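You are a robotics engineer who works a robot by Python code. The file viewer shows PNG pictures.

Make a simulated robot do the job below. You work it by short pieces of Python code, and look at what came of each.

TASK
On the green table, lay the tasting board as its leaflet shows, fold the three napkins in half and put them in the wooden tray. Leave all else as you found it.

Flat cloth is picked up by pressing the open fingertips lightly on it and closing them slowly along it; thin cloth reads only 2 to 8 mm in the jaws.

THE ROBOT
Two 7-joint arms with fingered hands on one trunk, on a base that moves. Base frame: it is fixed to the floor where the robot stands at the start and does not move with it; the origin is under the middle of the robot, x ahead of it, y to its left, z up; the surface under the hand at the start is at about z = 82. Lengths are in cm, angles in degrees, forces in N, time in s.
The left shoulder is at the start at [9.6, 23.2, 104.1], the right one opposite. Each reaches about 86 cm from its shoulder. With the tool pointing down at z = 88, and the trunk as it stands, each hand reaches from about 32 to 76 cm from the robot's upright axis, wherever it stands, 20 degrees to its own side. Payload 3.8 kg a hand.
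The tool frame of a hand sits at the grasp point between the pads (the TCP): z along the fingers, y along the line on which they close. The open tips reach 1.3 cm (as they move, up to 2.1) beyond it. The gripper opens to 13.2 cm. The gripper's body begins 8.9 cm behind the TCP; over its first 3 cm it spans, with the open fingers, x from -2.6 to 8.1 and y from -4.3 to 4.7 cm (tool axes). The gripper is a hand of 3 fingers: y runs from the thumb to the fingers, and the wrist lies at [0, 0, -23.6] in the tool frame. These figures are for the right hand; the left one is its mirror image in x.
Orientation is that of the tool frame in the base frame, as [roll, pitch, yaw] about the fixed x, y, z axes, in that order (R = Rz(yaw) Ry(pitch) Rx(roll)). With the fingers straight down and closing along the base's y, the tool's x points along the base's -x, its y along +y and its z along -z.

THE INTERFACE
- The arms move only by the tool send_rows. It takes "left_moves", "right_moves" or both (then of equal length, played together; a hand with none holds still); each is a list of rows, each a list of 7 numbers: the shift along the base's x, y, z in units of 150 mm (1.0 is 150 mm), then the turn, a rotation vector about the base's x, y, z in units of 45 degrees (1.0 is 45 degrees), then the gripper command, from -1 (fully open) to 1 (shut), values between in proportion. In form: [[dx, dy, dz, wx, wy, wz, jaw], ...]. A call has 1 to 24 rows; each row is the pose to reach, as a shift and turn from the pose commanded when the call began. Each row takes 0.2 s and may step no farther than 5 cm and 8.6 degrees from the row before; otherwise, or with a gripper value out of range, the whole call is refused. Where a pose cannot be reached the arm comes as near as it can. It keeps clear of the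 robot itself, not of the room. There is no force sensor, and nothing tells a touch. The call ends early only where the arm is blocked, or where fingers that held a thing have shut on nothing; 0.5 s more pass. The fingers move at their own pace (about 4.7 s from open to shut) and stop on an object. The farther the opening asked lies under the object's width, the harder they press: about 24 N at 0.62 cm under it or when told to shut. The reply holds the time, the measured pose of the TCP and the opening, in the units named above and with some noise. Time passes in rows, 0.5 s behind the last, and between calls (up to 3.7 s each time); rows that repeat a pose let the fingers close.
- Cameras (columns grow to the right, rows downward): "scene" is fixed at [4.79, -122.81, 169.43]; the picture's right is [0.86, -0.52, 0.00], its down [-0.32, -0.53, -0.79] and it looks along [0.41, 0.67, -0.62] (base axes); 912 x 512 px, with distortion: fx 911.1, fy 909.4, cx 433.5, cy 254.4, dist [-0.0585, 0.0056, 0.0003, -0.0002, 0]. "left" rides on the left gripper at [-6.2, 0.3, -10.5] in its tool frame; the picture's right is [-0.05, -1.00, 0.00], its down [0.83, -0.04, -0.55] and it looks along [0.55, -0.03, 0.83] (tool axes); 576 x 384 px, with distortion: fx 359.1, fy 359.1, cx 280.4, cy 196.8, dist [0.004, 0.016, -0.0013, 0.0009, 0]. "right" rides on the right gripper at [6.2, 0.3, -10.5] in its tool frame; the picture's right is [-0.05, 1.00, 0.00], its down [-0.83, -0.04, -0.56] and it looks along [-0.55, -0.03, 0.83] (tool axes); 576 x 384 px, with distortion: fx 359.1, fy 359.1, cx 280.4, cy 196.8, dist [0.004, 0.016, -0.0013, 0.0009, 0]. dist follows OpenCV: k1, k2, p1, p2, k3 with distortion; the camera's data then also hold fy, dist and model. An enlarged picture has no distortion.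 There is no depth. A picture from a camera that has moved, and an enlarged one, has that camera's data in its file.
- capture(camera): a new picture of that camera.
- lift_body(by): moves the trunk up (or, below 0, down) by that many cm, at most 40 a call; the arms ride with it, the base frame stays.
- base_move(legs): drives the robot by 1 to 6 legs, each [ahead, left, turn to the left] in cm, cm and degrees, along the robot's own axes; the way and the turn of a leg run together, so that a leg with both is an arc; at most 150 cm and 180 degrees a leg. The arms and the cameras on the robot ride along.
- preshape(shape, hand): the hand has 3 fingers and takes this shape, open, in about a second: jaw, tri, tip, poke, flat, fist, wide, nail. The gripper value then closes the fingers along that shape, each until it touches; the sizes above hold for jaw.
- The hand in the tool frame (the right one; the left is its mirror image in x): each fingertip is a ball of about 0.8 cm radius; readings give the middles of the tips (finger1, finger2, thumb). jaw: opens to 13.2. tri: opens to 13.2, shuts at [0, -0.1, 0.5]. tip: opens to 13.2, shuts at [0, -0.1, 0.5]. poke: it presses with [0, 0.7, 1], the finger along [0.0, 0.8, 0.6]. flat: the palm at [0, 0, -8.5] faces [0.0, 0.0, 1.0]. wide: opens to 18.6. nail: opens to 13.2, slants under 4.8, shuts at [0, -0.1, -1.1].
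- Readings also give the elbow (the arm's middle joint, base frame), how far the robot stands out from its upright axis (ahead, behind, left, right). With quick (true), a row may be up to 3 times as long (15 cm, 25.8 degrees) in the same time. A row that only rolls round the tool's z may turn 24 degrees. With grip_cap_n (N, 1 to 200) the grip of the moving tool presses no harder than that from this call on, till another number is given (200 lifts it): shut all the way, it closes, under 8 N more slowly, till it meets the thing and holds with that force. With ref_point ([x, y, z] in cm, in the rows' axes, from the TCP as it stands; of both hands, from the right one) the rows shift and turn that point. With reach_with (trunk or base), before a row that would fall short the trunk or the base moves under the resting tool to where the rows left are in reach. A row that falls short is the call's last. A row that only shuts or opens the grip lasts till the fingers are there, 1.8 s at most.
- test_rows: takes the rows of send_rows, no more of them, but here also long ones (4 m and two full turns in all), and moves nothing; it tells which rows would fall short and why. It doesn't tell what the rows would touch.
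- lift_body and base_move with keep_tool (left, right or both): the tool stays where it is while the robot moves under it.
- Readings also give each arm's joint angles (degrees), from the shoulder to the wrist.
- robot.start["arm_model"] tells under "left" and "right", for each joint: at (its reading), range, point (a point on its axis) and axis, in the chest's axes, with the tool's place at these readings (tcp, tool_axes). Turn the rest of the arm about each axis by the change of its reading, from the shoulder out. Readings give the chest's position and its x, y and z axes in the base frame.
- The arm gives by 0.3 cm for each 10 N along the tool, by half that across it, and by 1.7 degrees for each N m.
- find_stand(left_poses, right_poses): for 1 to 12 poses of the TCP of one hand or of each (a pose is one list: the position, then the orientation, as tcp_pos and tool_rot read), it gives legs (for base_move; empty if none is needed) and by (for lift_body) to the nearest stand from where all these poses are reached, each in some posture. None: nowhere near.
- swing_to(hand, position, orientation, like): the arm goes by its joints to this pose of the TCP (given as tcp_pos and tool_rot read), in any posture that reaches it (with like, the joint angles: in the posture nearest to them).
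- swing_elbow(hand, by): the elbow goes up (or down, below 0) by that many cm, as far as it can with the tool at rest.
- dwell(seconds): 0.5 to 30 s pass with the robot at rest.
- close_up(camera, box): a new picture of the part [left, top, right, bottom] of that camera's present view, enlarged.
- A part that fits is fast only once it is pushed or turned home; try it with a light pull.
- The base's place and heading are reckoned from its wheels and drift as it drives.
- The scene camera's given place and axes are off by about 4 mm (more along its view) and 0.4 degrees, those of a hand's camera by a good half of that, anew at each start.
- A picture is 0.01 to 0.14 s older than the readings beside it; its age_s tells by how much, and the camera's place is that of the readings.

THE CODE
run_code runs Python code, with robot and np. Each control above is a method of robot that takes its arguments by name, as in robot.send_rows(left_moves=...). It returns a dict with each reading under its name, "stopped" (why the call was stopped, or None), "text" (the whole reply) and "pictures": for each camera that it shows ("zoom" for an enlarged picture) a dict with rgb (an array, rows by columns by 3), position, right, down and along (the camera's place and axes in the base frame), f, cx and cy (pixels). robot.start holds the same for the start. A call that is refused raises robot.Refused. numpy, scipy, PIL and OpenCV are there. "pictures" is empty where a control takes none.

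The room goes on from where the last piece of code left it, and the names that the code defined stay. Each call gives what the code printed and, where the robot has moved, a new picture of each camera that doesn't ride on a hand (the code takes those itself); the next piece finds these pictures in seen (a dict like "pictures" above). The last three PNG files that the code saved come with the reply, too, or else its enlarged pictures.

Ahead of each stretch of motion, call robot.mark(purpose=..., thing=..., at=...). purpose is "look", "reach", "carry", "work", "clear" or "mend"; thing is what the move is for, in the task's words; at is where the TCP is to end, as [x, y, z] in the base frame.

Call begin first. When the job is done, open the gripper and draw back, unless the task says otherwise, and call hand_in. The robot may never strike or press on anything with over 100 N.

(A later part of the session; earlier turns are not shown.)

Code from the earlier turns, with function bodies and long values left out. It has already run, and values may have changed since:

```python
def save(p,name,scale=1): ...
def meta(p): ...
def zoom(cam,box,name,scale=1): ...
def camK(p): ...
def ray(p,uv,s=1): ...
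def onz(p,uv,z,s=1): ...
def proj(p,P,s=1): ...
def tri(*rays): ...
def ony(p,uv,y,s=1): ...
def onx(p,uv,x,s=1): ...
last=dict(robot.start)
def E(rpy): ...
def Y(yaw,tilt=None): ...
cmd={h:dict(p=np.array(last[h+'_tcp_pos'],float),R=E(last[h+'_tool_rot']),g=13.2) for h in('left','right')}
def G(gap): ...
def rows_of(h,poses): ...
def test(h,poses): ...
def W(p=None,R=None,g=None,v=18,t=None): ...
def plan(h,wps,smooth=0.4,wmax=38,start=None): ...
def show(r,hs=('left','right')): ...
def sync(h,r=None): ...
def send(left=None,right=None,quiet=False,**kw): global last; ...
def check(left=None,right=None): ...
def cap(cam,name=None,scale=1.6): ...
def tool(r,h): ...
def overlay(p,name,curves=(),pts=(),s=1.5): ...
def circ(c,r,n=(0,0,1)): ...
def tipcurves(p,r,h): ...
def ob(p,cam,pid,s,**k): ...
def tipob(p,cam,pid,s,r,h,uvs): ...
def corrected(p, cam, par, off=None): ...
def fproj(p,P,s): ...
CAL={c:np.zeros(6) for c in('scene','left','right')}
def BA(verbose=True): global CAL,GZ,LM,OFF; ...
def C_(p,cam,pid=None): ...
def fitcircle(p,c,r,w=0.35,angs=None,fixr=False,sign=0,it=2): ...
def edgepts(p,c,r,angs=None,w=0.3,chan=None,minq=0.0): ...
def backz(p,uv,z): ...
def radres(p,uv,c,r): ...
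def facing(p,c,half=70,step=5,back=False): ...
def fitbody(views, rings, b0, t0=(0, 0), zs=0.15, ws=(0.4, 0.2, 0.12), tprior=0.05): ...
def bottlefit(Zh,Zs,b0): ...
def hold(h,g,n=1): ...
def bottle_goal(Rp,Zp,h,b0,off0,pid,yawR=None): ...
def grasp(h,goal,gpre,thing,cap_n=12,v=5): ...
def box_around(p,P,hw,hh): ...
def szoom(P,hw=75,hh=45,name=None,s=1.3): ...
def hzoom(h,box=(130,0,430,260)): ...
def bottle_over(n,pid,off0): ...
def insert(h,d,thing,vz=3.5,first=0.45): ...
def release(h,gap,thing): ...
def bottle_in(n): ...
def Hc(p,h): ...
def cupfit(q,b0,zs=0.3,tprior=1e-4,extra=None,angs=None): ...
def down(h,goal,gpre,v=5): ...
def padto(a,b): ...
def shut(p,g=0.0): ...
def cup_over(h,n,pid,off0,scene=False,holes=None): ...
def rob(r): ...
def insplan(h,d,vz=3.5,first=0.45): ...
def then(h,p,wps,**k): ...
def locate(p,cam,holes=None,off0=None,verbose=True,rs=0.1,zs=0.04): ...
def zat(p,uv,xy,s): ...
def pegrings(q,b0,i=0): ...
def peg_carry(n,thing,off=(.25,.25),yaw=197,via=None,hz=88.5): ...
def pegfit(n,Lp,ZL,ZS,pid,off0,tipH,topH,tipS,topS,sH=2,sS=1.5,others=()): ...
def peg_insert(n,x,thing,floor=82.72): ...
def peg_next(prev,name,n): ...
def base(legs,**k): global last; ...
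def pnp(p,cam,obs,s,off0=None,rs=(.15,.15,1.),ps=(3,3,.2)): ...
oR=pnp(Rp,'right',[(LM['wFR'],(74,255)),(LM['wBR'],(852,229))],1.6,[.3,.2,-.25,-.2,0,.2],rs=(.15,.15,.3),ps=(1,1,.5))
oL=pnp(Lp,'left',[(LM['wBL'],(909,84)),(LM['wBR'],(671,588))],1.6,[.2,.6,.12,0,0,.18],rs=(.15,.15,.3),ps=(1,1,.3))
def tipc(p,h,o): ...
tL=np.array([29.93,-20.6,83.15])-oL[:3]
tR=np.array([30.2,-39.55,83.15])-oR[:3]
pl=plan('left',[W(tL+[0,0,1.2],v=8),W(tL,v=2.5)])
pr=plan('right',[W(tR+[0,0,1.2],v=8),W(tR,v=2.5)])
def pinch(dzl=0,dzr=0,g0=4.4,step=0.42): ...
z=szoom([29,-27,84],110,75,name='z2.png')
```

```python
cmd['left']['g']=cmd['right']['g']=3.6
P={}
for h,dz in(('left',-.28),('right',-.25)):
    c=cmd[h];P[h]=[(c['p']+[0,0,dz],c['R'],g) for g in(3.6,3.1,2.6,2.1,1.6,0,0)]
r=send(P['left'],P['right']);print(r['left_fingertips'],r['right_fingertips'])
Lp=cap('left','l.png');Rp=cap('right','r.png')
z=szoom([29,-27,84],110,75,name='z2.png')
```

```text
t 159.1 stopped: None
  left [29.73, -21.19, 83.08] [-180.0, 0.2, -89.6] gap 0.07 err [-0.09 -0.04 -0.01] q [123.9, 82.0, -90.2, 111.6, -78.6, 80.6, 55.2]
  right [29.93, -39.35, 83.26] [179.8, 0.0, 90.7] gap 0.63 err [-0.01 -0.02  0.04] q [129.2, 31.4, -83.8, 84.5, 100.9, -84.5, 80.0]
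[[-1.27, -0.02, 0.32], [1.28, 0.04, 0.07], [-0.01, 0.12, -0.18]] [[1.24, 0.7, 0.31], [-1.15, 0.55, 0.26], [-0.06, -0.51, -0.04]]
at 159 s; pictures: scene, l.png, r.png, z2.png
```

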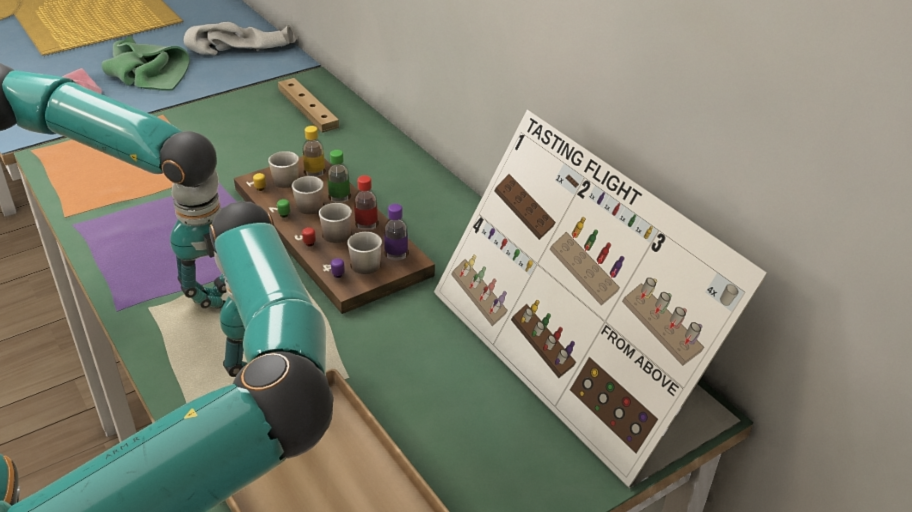

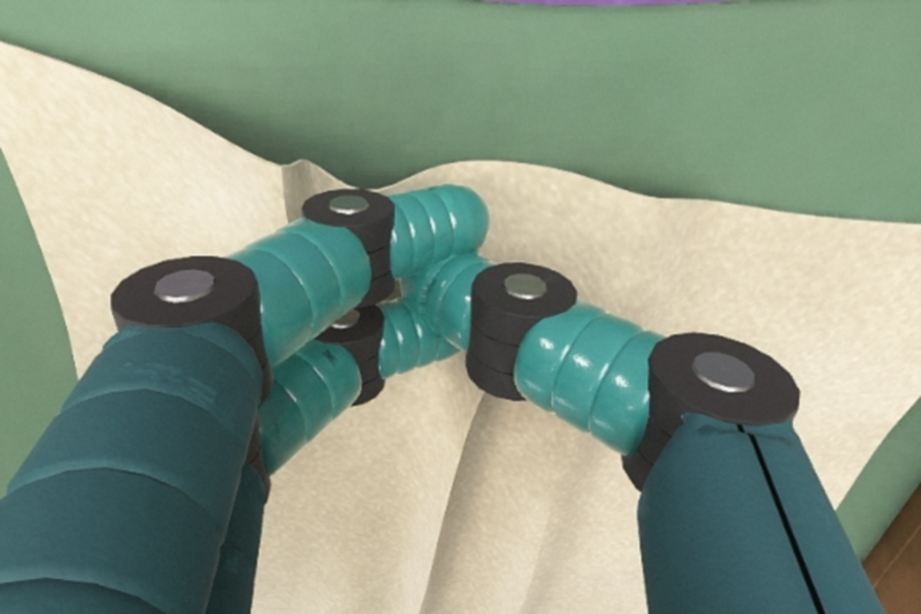

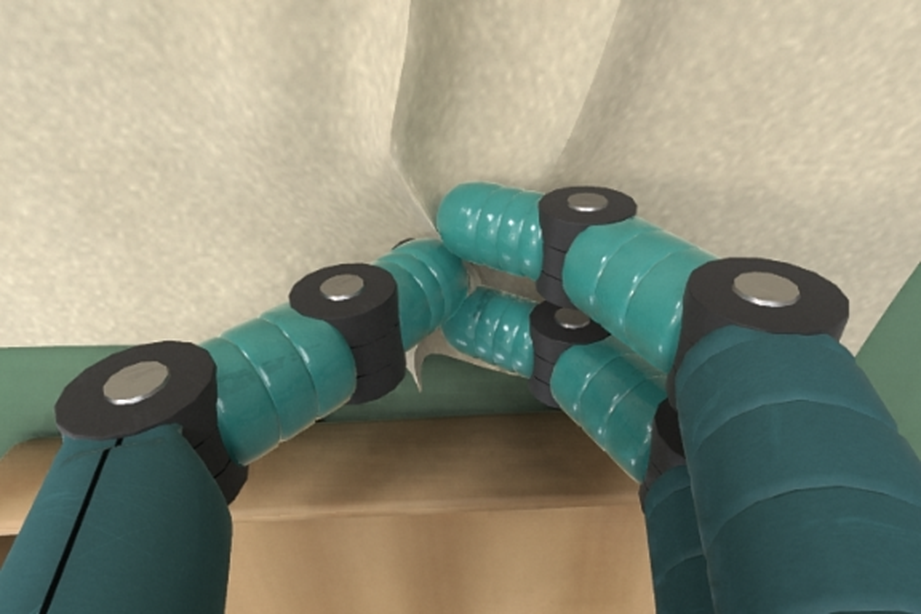

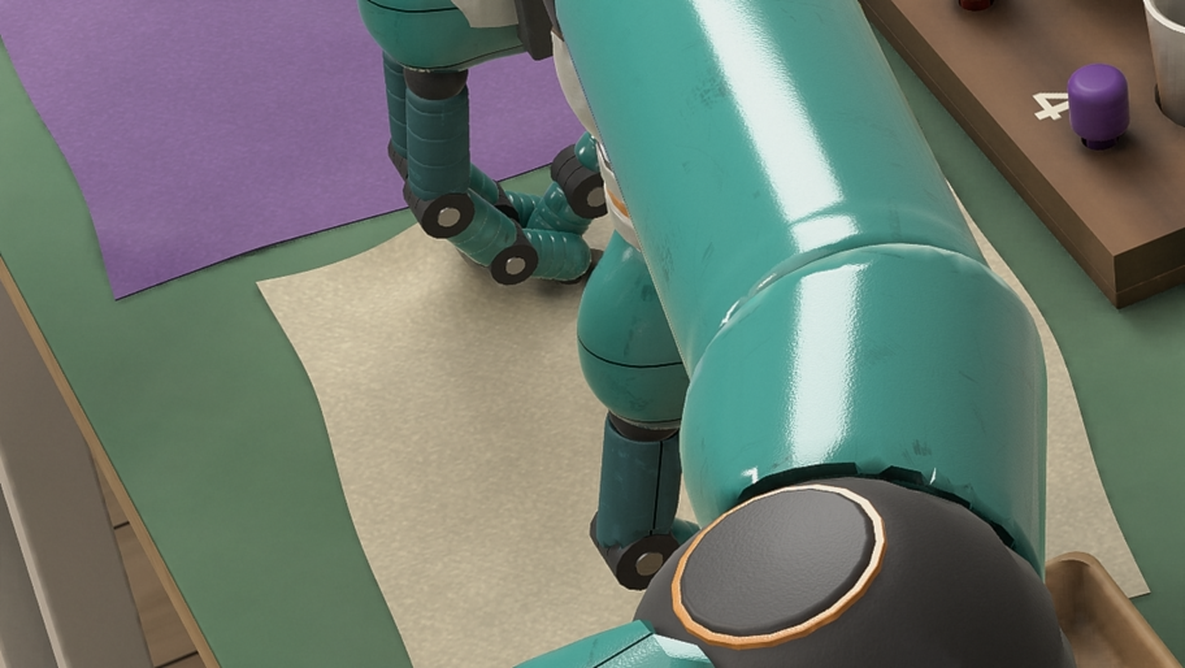

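```python
cl=cmd['left']['p'].copy();cr=cmd['right']['p'].copy()
robot.mark(purpose='work',thing='white napkin',at=(cl+[0,0,6]).round(2).tolist())
r=send(plan('left',[W(cl+[0,0,6],v=5)]),plan('right',[W(cr+[0,0,6],v=5)]));print(r['left_fingertips'],r['right_fingertips'])
Lp=cap('left','l.png');Rp=cap('right','r.png')
z=szoom([29,-27,84],110,75,name='z2.png')
```

```text
STOPPED time: 160.4
left_tcp_pos: [29.78, -21.04, 86.89]
left_tool_rot: [-179.9, 0.2, -89.5]
left_finger_gap: 0.0
left_shape: jaw
left_fingertips: [[-1.25, 0.03, 0.42], [1.28, 0.04, 0.07], [0.02, 0.2, 0.01]]
left_joint angles: [127.0, 82.8, -87.6, 110.3, -75.4, 85.5, 54.3]
left_elbow: [9.9, 1.19, 112.2]
right_tcp_pos: [29.85, -39.34, 87.06]
right_tool_rot: [179.9, -0.1, 90.8]
right_finger_gap: 0.56
right_shape: jaw
right_fingertips: [[1.25, 0.58, 0.31], [-1.21, 0.49, 0.24], [0.02, -0.39, -0.01]]
right_joint angles: [132.0, 32.1, -81.3, 83.6, 103.4, -88.2, 79.3]
right_elbow: [21.82, -68.2, 110.9]
left joints allow a turn about the tool's z of: [220.0, -120.0]
right joints allow a turn about the tool's z of: [120.0, -250.0]
trunk travel left (down, up): [-32.7, 15.4]
robot x, y, heading: [-19.59, -46.62, 0.4]
stands out: [55.0, 28.0, 55.0, 31.0]
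chest position: [-14.5, -46.26, 102.72]
chest axes: [[0.8592, 0.0042, -0.5116], [-0.0048, 1.0, 0.0], [0.5116, 0.0025, 0.8592]]
stopped in row 6 (left hand): the held thing left the tool; the commanded pose is now the measured one
t 160.4 stopped: stopped in row 6 (left hand): the held thing left the tool; the commanded pose is now the measured one
  left [29.78, -21.04, 86.89] [-179.9, 0.2, -89.5] gap 0.0 err [0. 0. 0.] q [127.0, 82.8, -87.6, 110.3, -75.4, 85.5, 54.3]
  right [29.85, -39.34, 87.06] [179.9, -0.1, 90.8] gap 0.56 err [0. 0. 0.] q [132.0, 32.1, -81.3, 83.6, 103.4, -88.2, 79.3]
[[-1.25, 0.03, 0.42], [1.28, 0.04, 0.07], [0.02, 0.2, 0.01]] [[1.25, 0.58, 0.31], [-1.21, 0.49, 0.24], [0.02, -0.39, -0.01]]
at 161 s; pictures: scene, l.png, r.png, z2.png
```

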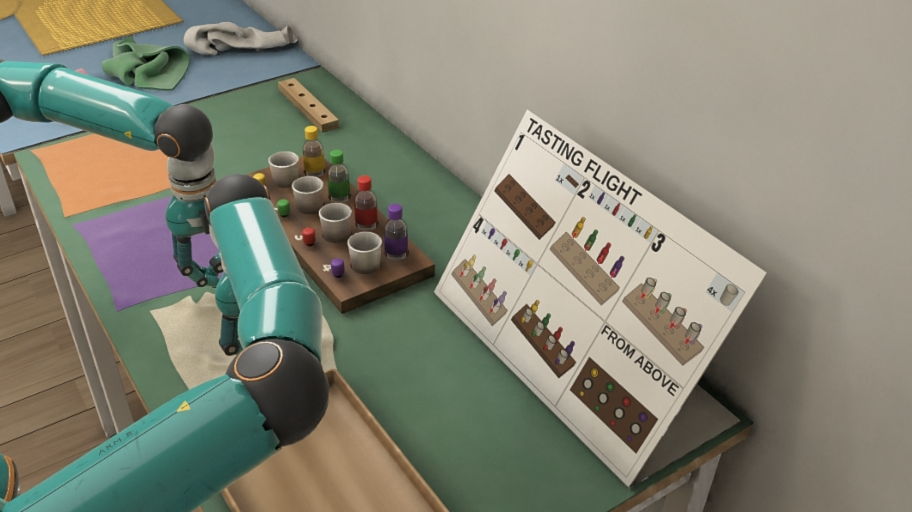

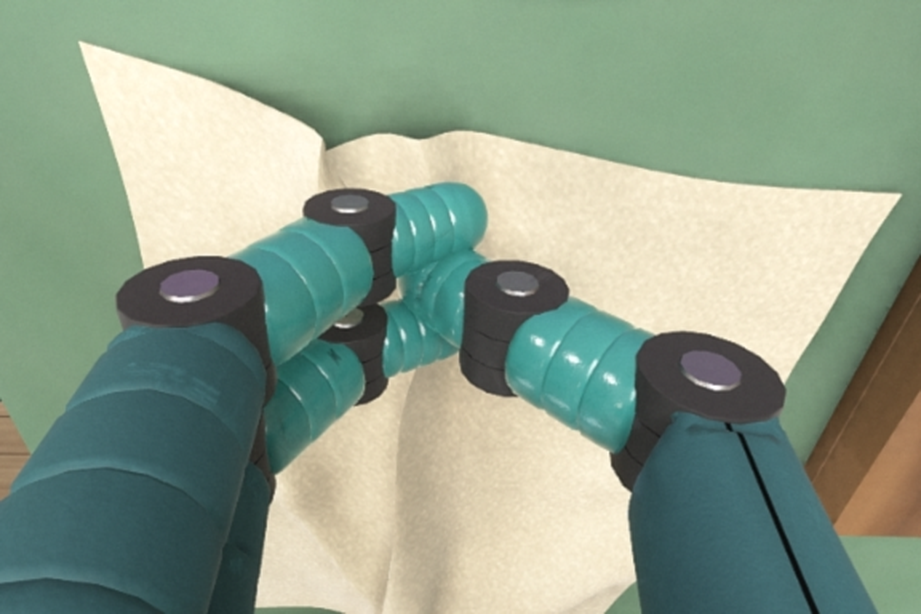

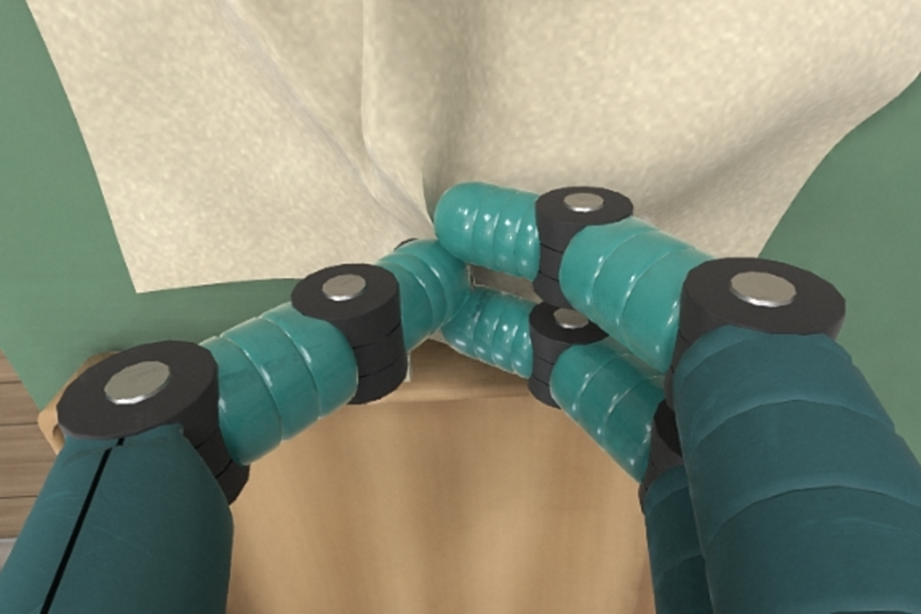

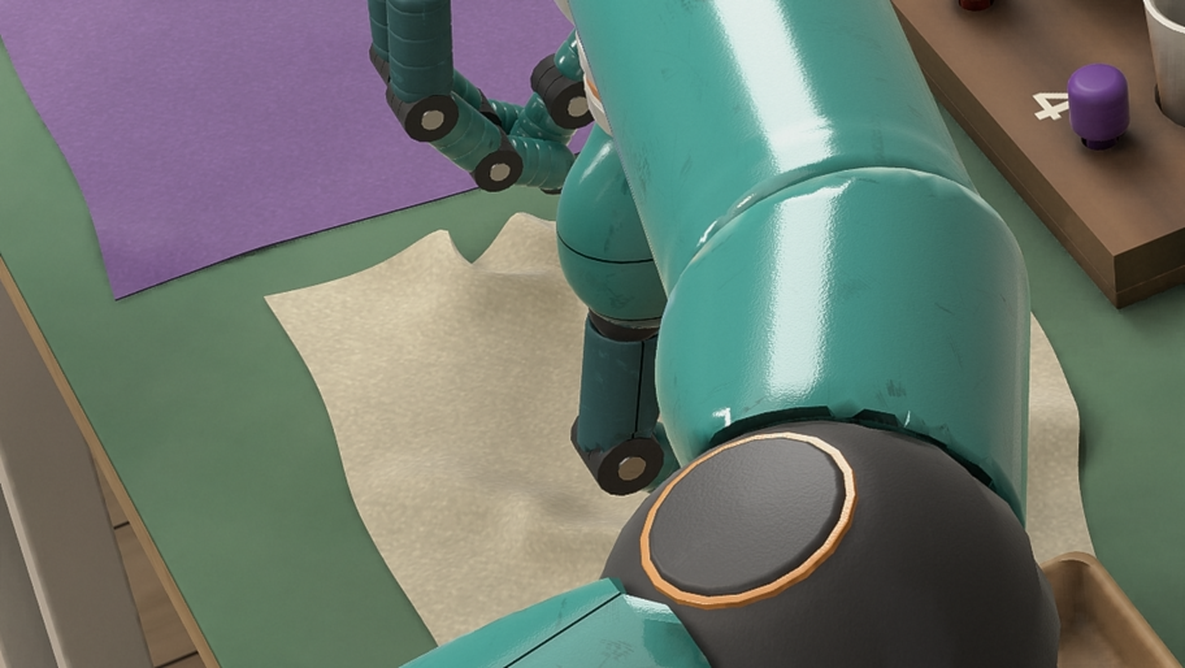

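```python
cmd['left']['g']=cmd['right']['g']=0.0
ZR=hzoom('right',(200,90,380,260));save(ZR,'z1.png',2)
ZL=hzoom('left',(130,30,430,230));save(ZL,'z2.png',2)
z=szoom([29,-21,84],60,40,name='z3.png',s=1.5)
```

```text
at 161 s; pictures: z1.png, z2.png, z3.png
```

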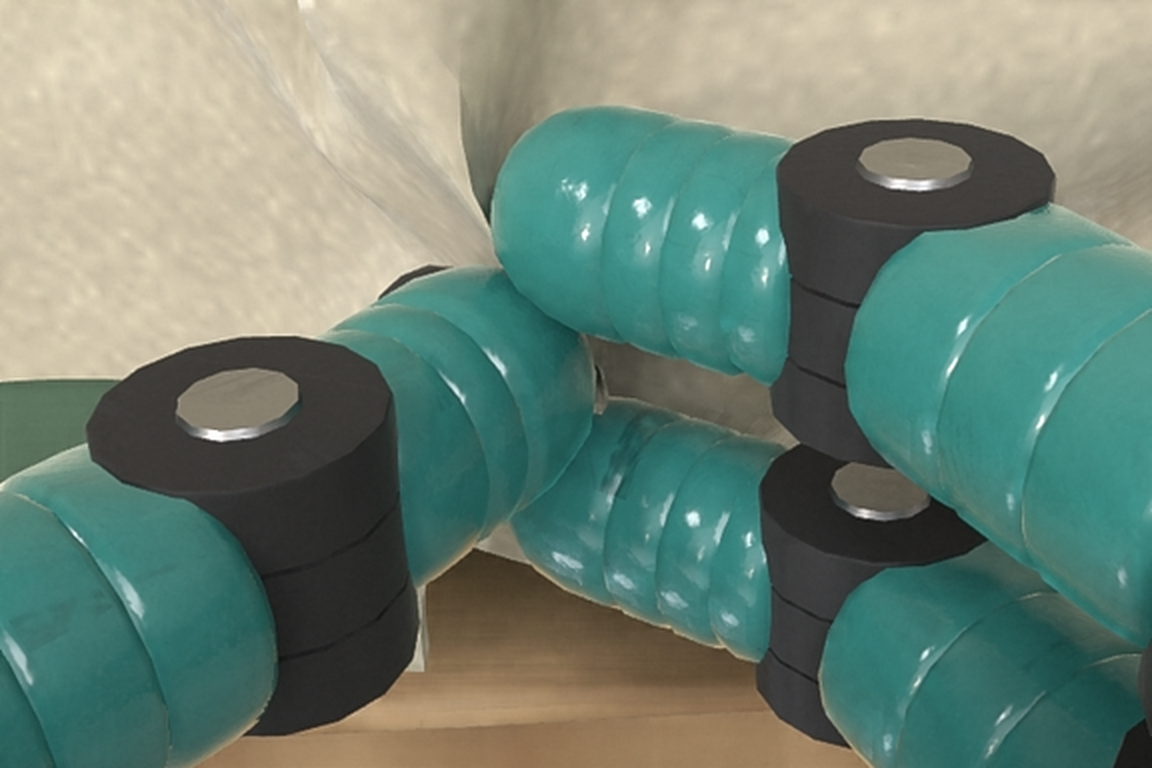

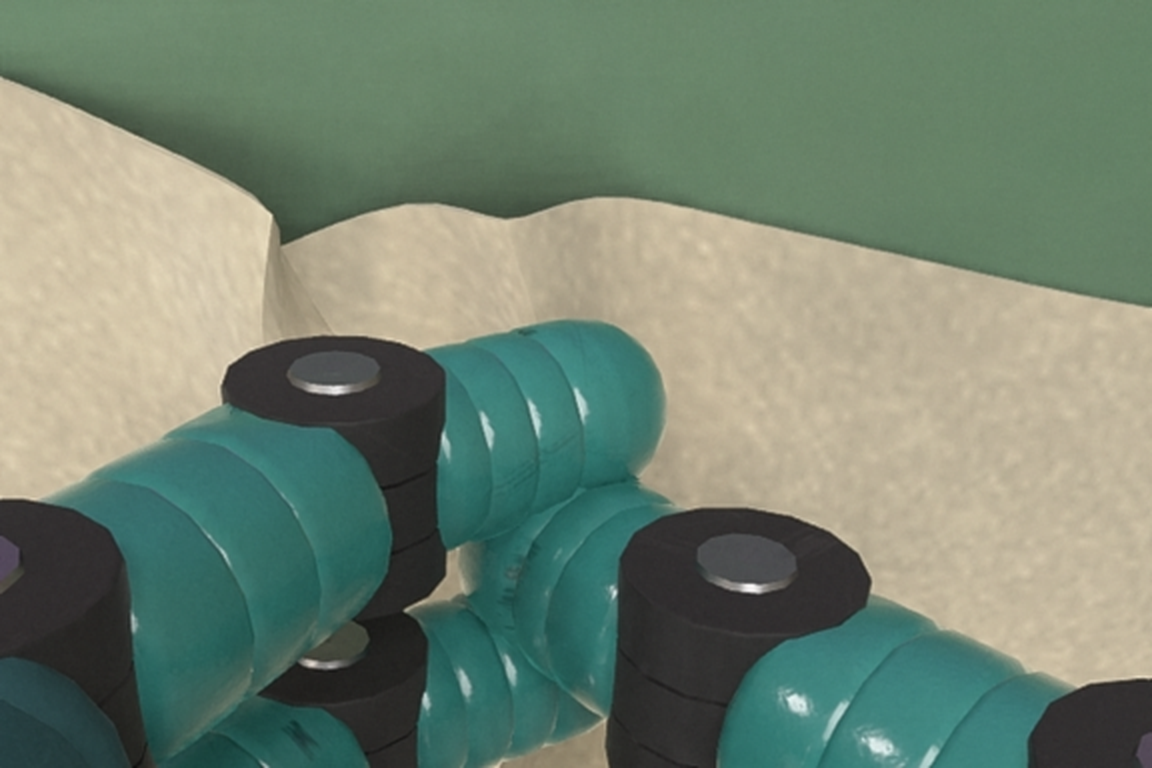

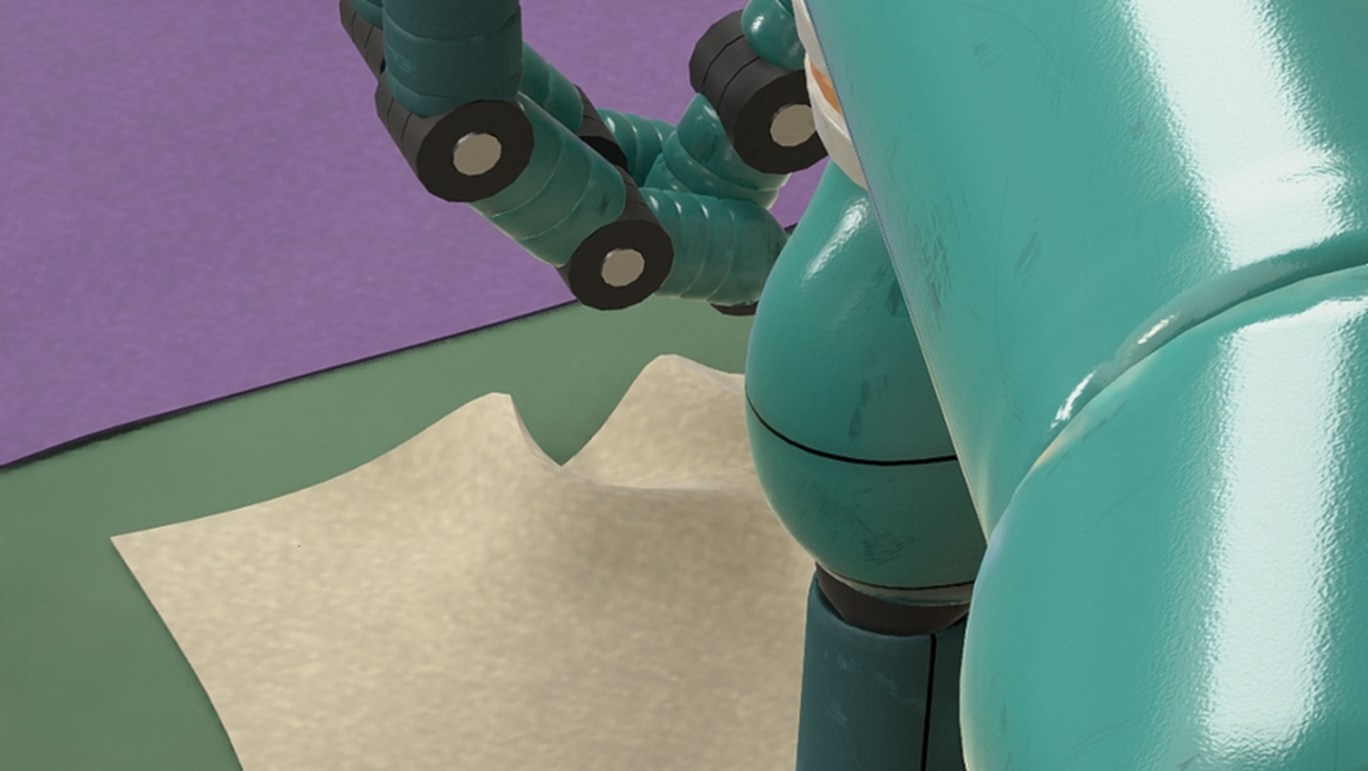

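```python
q=corrected(ZL,'left',CAL['left'],oL);ql=corrected(Lp,'left',CAL['left'],oL)
pts=[tri(ray(ql,(79,41),1.6),ray(z,(111,539),1.5))]
for a,b in[((272,213),(508,394)),((283,243),(563,464)),((420,203),(667,354))]:
    pts.append(tri(ray(q,a,2),ray(z,b,1.5)))
for p in pts: print(p)
print(onz(q,(510,217),83,2),onz(q,(610,197),83,2),onz(ql,(700,177),82.2,1.6),onz(ql,(903,193),82.1,1.6))
qr=corrected(Rp,'right',CAL['right'],oR);print(onz(qr,(135,293),82.1,1.6))
```

```text
(array([ 20.83, -17.47,  82.11]), [0.0937561755834461, 0.09375617558343868])
(array([ 26.76, -18.96,  83.43]), [0.041734962003557786, 0.04173496200355587])
(array([ 26.93, -19.66,  82.44]), [0.3125983215176935, 0.3125983215177002])
(array([ 28.73, -18.94,  83.24]), [0.5370812737868121, 0.5370812737868186])
[ 29.12 -18.97  83.  ] [ 30.15 -18.7   83.  ] [ 36.82 -19.77  82.2 ] [ 42.63 -19.94  82.1 ]
[ 20.45 -42.47  82.1 ]
at 161 s; pictures: none, as the robot has not moved
```

```python
def pinchplan(h,xy,zc,R,g0,pre=(),press=0.3,extra=0.28,step=0.5):
    # zc: told TCP height at first touch
    top=np.r_[xy,zc+1.0];p0=np.r_[xy,zc-press]
    p=plan(h,list(pre)+[W(top,R,g0,v=8),W(p0,v=3)])
    return p
def closing(h,p,extra=0.28,step=0.5):
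    p0,R,g0=p[-1];gs=list(np.arange(g0-step,1.35,-step))
    out=[(p0,R,g0)]+[(p0-[0,0,extra*float(np.clip((3.0-g)/2.2,0,1))],R,g) for g in gs]
    return p+out+[(p0-[0,0,extra],R,0.0)]*2
RL=Y(270.7,(0,1.7,0))
pl=plan('left',[W((31.05,-22.3,86.5),RL,0.0,v=6)]) 
pl=[(cmd['left']['p'],cmd['left']['R'],6.2)]
robot.mark(purpose='mend',thing='white napkin',at=[31.05,-22.3,82.8])
pl=plan('left',[W((31.05,-22.3,85.6),RL,6.2)])
r=send(pl);print(r['left_fingertips'])
pl=closing('left',pinchplan('left',(31.05,-22.3),83.3,RL,6.2));print(len(pl))
r=send(pl);print(r['left_fingertips'])
Lp=cap('left','l.png');ZL=hzoom('left',(170,70,390,250));save(ZL,'z1.png',2)
z=szoom([29,-27,84],110,75,name='z2.png')
```

```text
t 163.7 stopped: None
  left [31.12, -22.29, 85.58] [178.3, 0.0, -89.4] gap 6.07 err [ 0.07  0.01 -0.02] q [125.5, 78.7, -87.8, 106.0, -75.1, 85.3, 53.7]
[[-1.2, 3.79, 0.6], [1.11, 3.78, 0.57], [0.12, -3.95, 0.46]]
17
t 169.3 stopped: None
  left [31.08, -22.26, 83.14] [178.5, 0.0, -89.4] gap 1.06 err [0.03 0.04 0.42] q [122.7, 78.3, -88.4, 106.8, -77.4, 82.4, 54.3]
[[-1.14, 0.87, 0.35], [1.24, 0.84, 0.37], [0.02, -0.51, 0.05]]
at 170 s; pictures: scene, l.png, z1.png, z2.png
```

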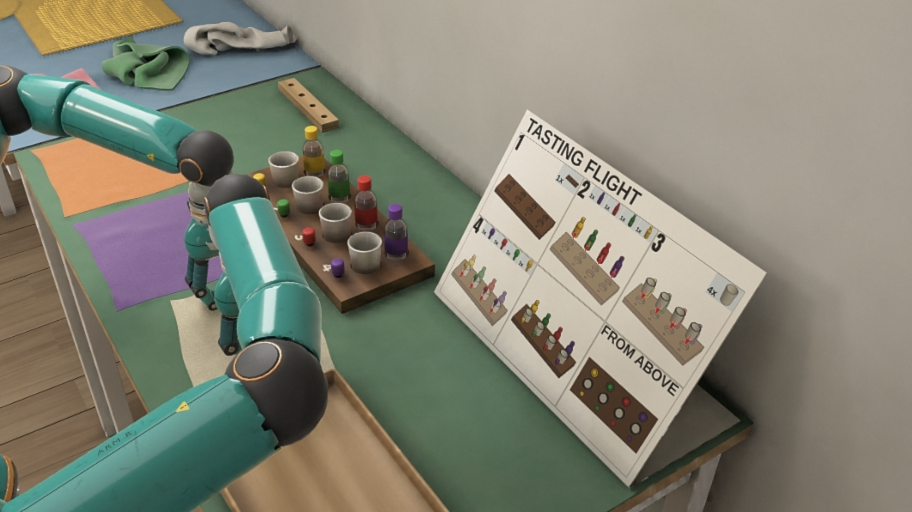

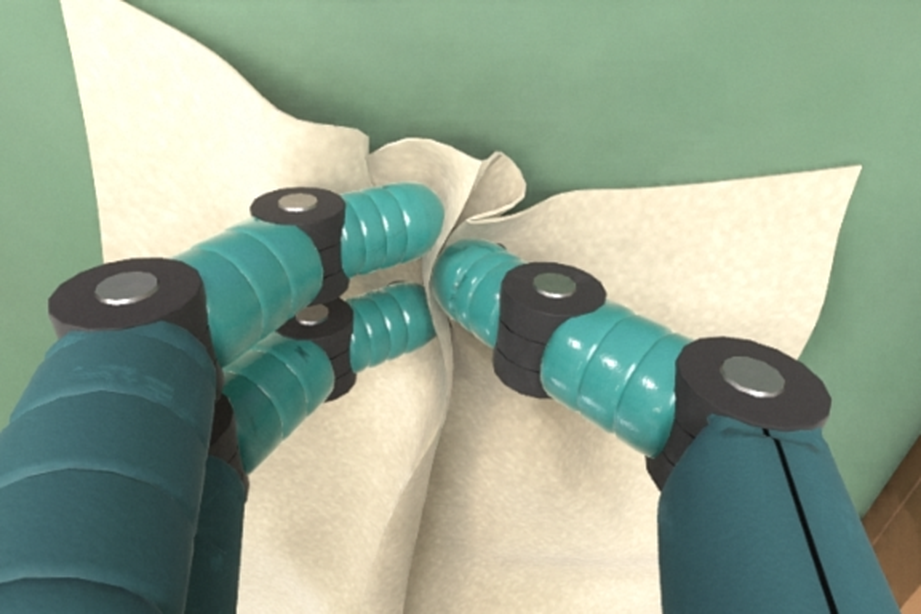

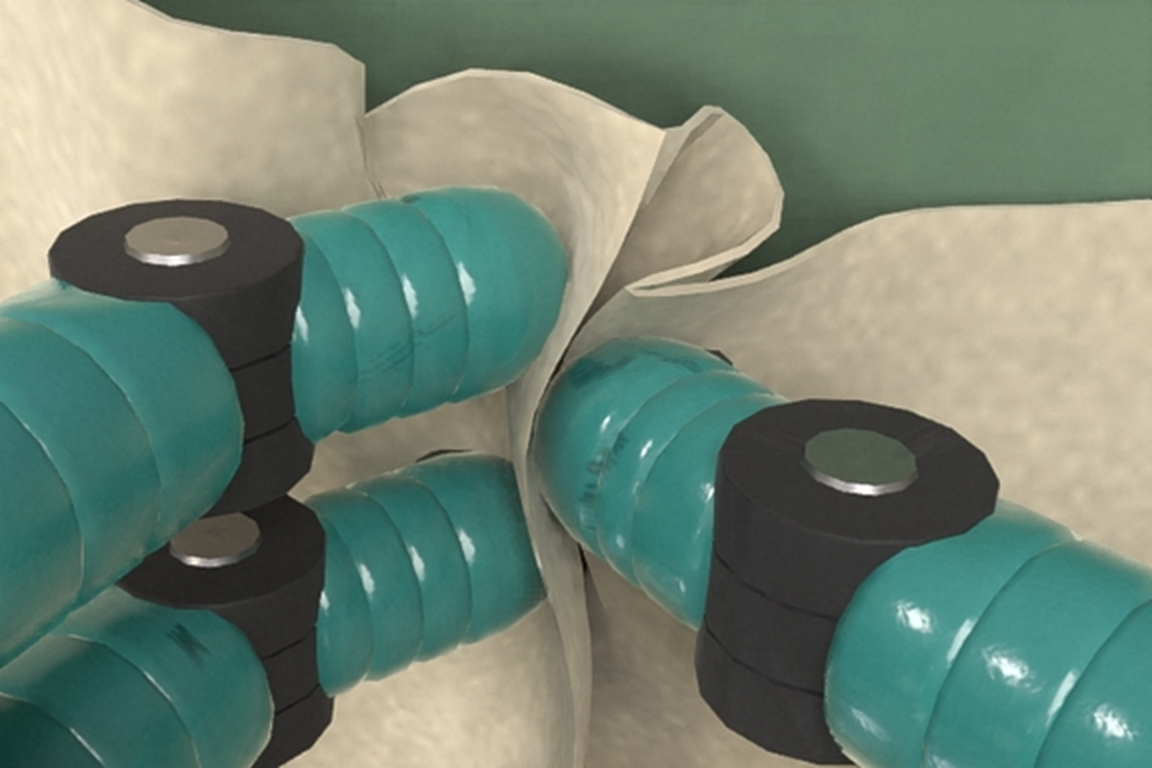

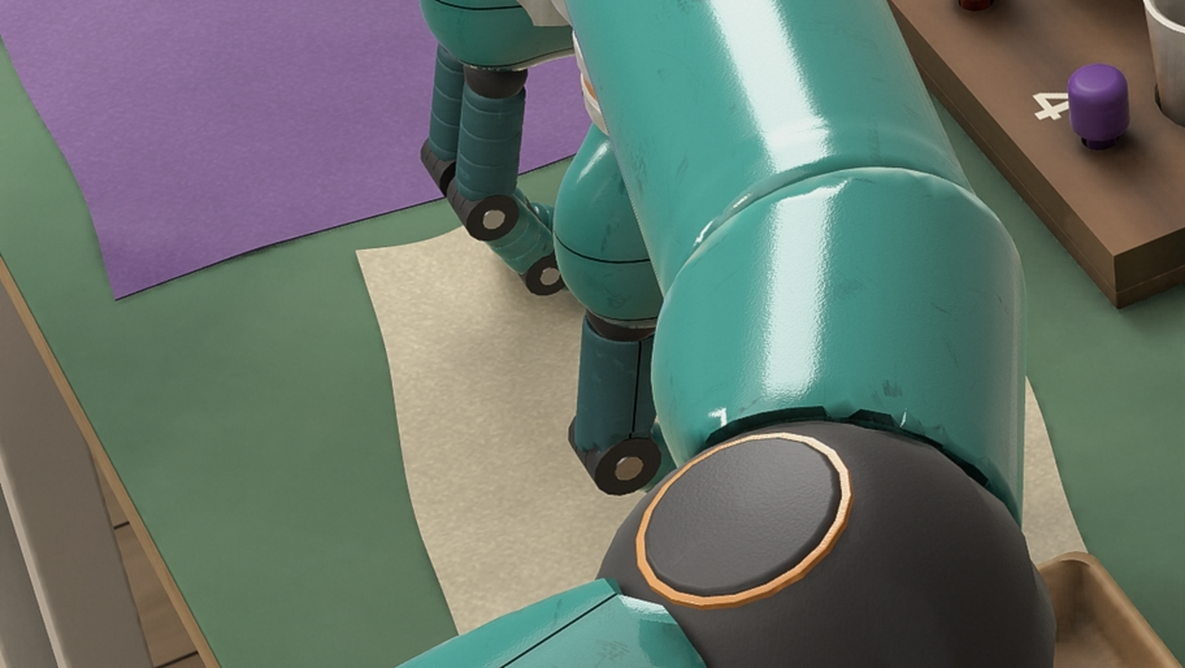

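```python
robot.mark(purpose='work',thing='white napkin',at=[29.7,-22,97.5])
pl=plan('left',[W((30.6,-22.2,87),v=7),W((29.7,-22.0,97.3),v=7)])
pr=plan('right',[W((29.9,-39.35,87.6),t=0.6),W((29.9,-39.35,97.6),v=6.8)])
if check(pl,pr):
    r=send(pl,pr);print(r['left_fingertips'],r['right_fingertips'])
    Lp=cap('left','l.png');Rp=cap('right','r.png')
    z=szoom([29,-27,90],130,90,name='z2.png')
```

```text
t 172.5 stopped: None
  left [29.74, -22.0, 97.32] [178.3, 0.1, -89.4] gap 0.63 err [0.04 0.   0.02] q [136.1, 80.0, -82.0, 101.5, -66.6, 99.9, 53.1]
  right [29.91, -39.38, 97.59] [180.0, -0.1, 90.8] gap 0.56 err [ 0.01 -0.03 -0.01] q [140.0, 32.0, -75.4, 75.4, 109.3, -98.8, 75.6]
[[-1.17, 0.87, 0.28], [1.22, 0.74, 0.32], [-0.03, -0.49, 0.09]] [[1.25, 0.58, 0.31], [-1.15, 0.62, 0.35], [0.02, -0.39, -0.01]]
at 173 s; pictures: scene, l.png, r.png, z2.png
```

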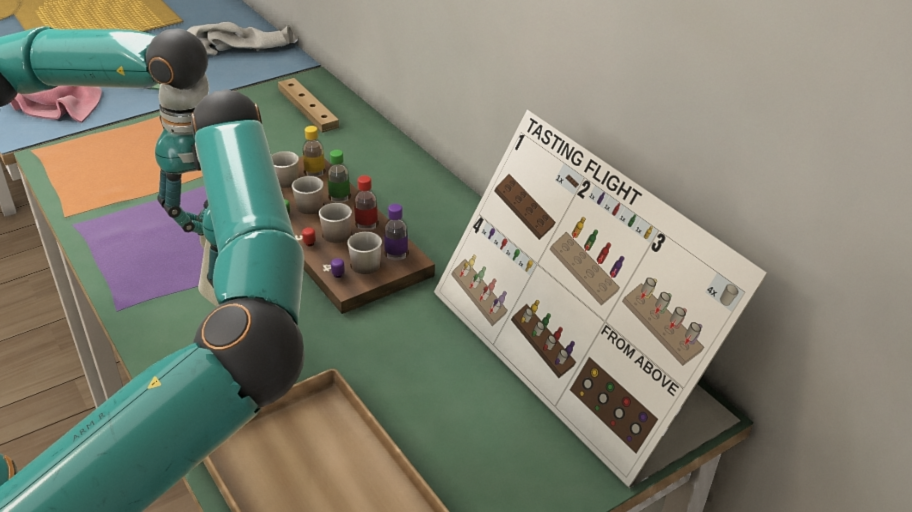

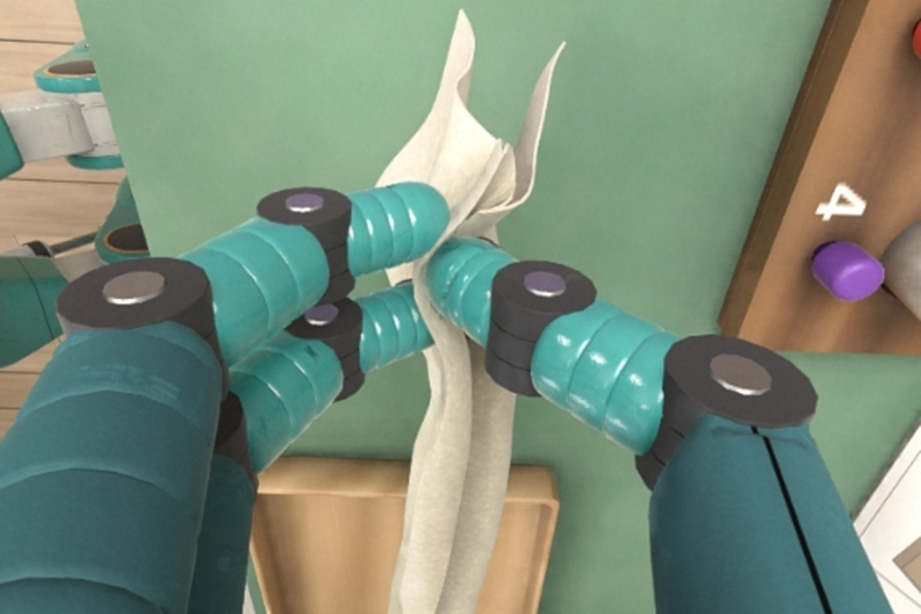

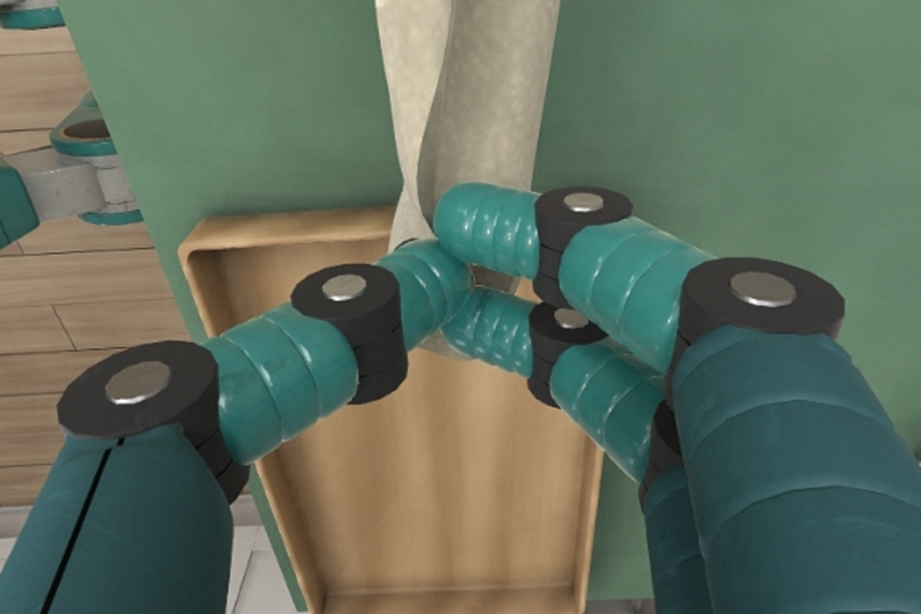

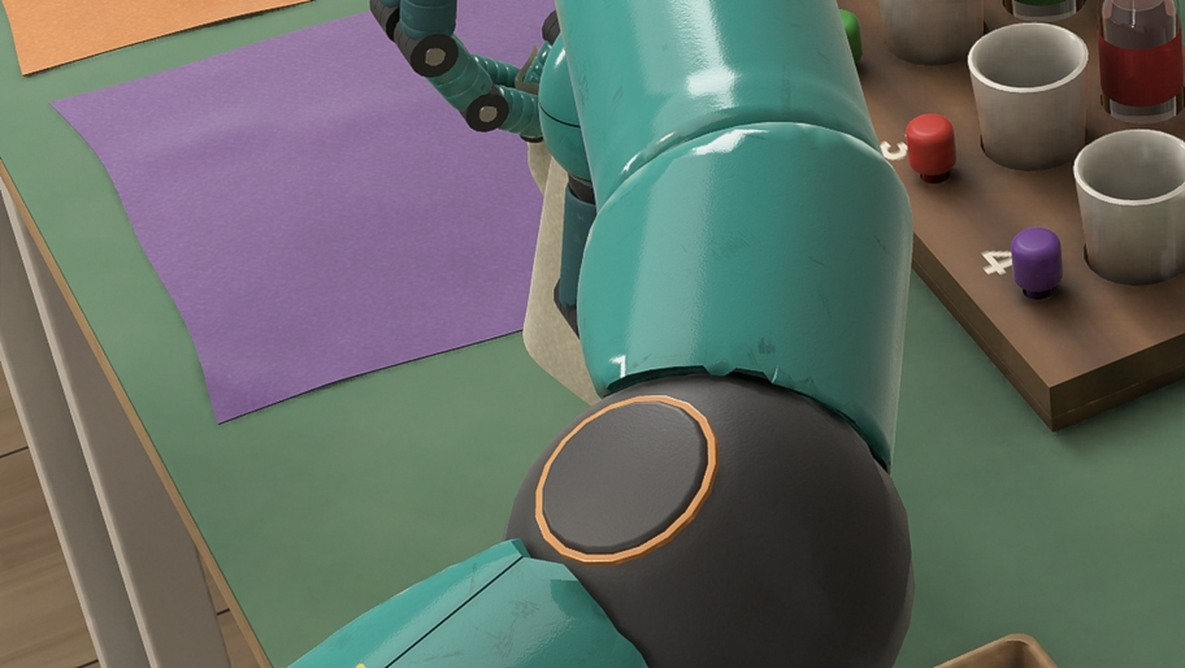

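```python
pl=plan('left',[W((24,-36,97.3),v=11),W((15.8,-51.6,96.5),v=11)],smooth=0.8)
pr=plan('right',[W((24.2,-53.35,97.6),v=11),W((16.2,-68.95,97.2),v=11)],smooth=0.8)
print(len(pl),len(pr))
if check(pl,pr):
    robot.mark(purpose='carry',thing='white napkin',at=[33,-51.6,85])
    r=send(pl,pr);print(r['left_fingertips'],r['right_fingertips'])
    Lp=cap('left','l.png');Rp=cap('right','r.png')
    z=szoom([18,-58,90],150,100,name='z2.png')
```

```text
19 19
t 177.2 stopped: None
  left [15.79, -51.55, 96.5] [178.2, 0.0, -89.4] gap 0.59 err [-0.01  0.05  0.  ] q [148.7, 39.5, -80.6, 106.0, -58.1, 85.9, 97.8]
  right [16.19, -68.92, 97.25] [180.0, -0.1, 90.9] gap 0.56 err [-0.01  0.03  0.05] q [131.2, 92.0, -65.5, 131.2, 122.3, -99.5, 72.4]
[[-1.17, 0.87, 0.28], [1.22, 0.74, 0.32], [-0.03, -0.49, 0.09]] [[1.25, 0.58, 0.31], [-1.2, 0.46, 0.34], [0.02, -0.39, -0.01]]
at 177 s; pictures: scene, l.png, r.png, z2.png
```

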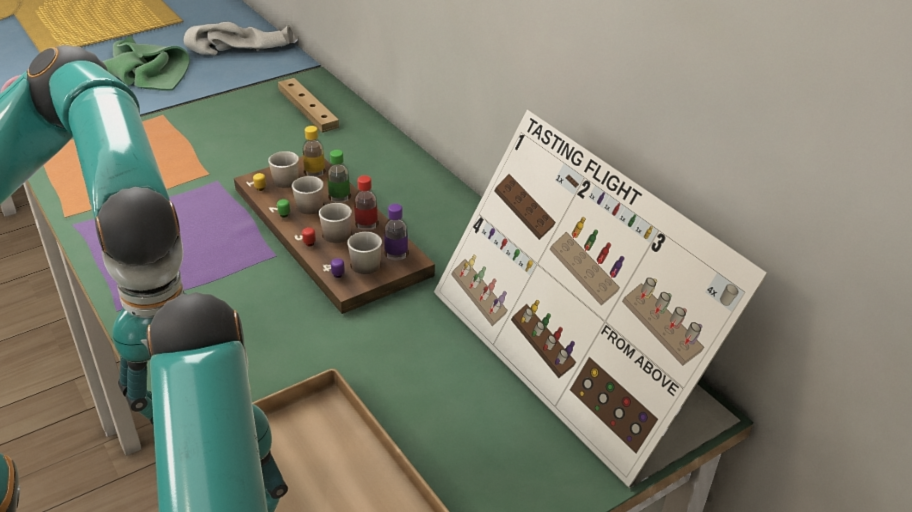

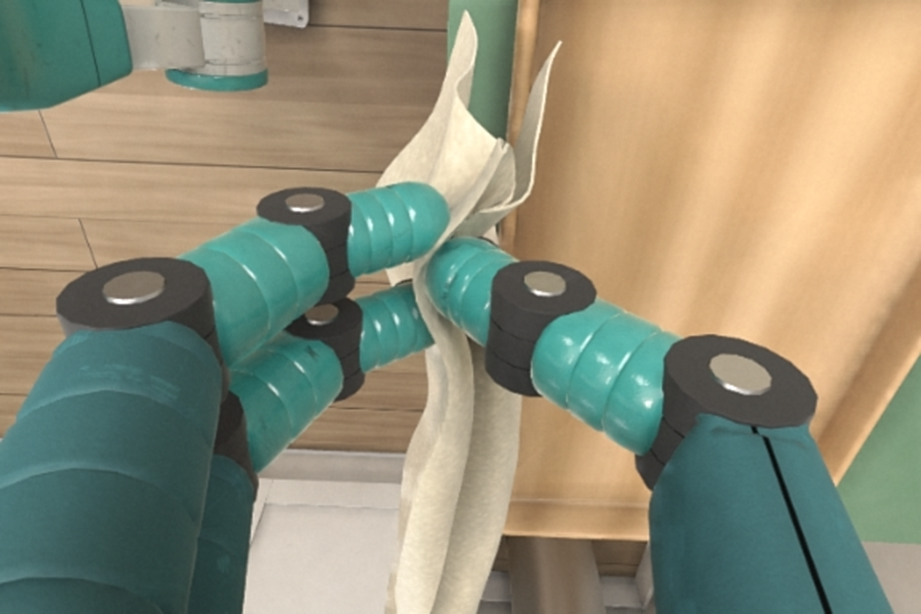

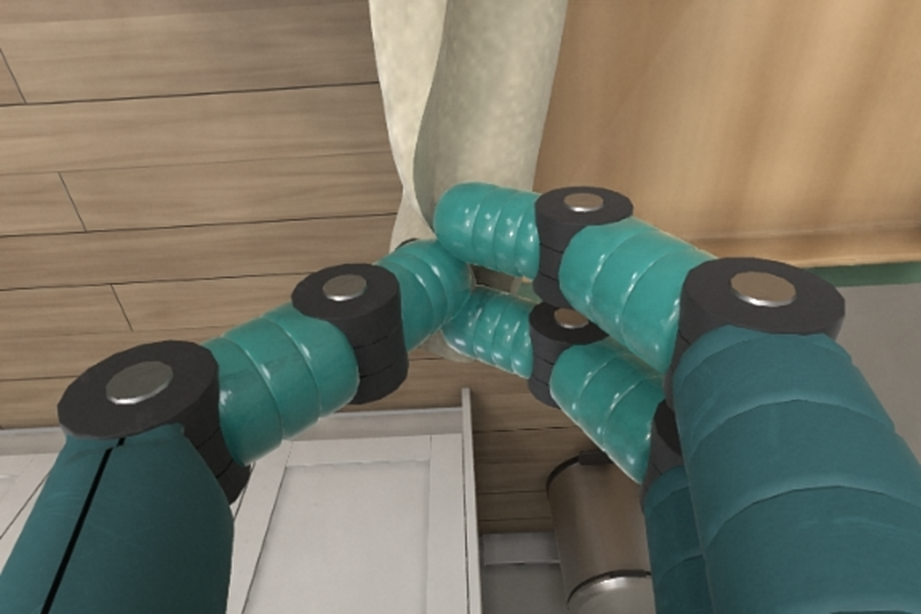

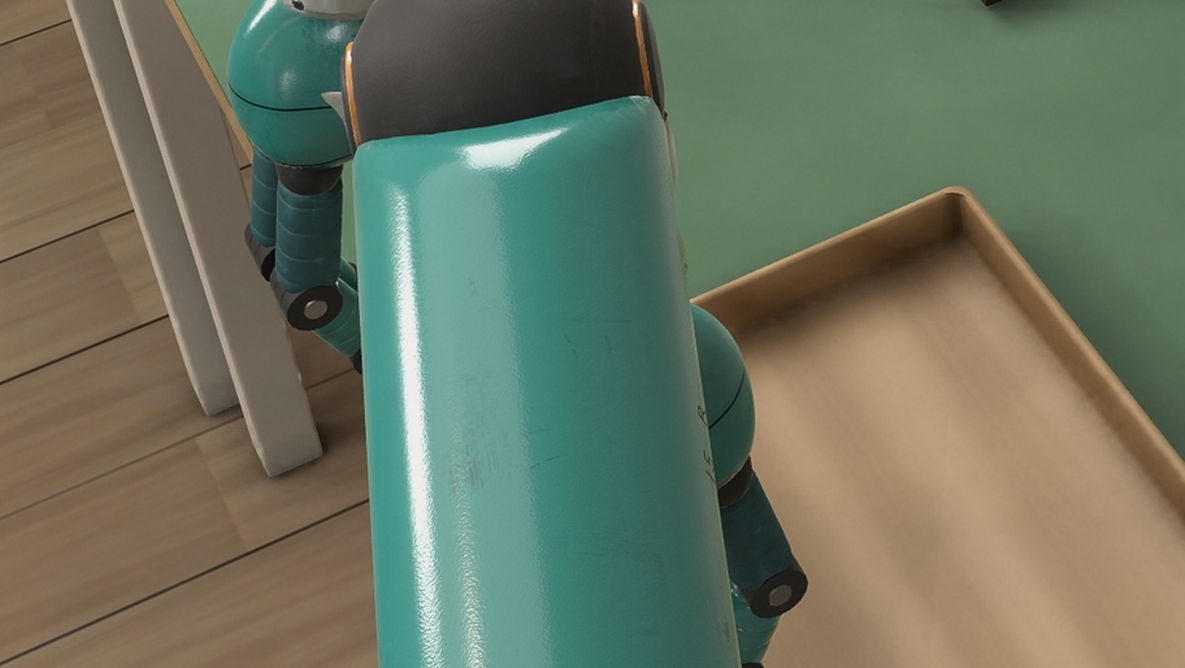

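```python
def layplan(h,y,path,yaw,tilt0,tilt1,v=8,smooth=0.6):
    n=len(path);wp=[]
    for i,(x_,z_) in enumerate(path):
        f=np.clip((i-1)/(n-2),0,1)
        wp.append(W((x_,y,z_),Y(yaw,(0,tilt0+(tilt1-tilt0)*f,0)),t=DT[i],v=100))
    return plan(h,wp,smooth=smooth)
DT=[0.5,0.5,0.7,0.5,0.5,0.5,0.5]
pathR=[(13.6,96.3),(13.8,94.0),(19,93.8),(23,92.3),(26.5,90.4),(29.8,88.0),(32.6,85.8)]
pathL=[(13.2,95.2),(13.4,92.7),(18.5,92.5),(22.3,91.1),(25.7,89.4),(28.8,87.4),(31.2,85.5)]
pl=layplan('left',-51.6,pathL,270.7,1.7,20);pr=layplan('right',-68.95,pathR,90.9,0,20)
print(len(pl),len(pr))
if check(pl,pr):
    robot.mark(purpose='carry',thing='white napkin',at=[31.2,-51.6,85.5])
    r=send(pl,pr);print(r['left_fingertips'],r['right_fingertips'])
    Lp=cap('left','l.png');Rp=cap('right','r.png')
    z=szoom([28,-58,84],150,100,name='z2.png')
```

```text
22 22
t 182.1 stopped: None
  left [31.22, -51.61, 85.54] [160.2, 0.4, -89.1] gap 0.59 err [ 0.02 -0.01  0.04] q [130.1, 25.5, -86.2, 58.4, -59.3, 97.0, 61.4]
  right [32.62, -69.03, 85.8] [-160.1, -0.1, 90.7] gap 0.53 err [ 0.02 -0.08  0.  ] q [118.4, 65.8, -79.4, 82.5, 112.7, -103.7, 44.4]
[[-1.17, 0.87, 0.28], [1.22, 0.74, 0.32], [-0.03, -0.49, 0.09]] [[1.25, 0.58, 0.31], [-1.2, 0.46, 0.34], [0.02, -0.39, -0.01]]
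at 182 s; pictures: scene, l.png, r.png, z2.png
```

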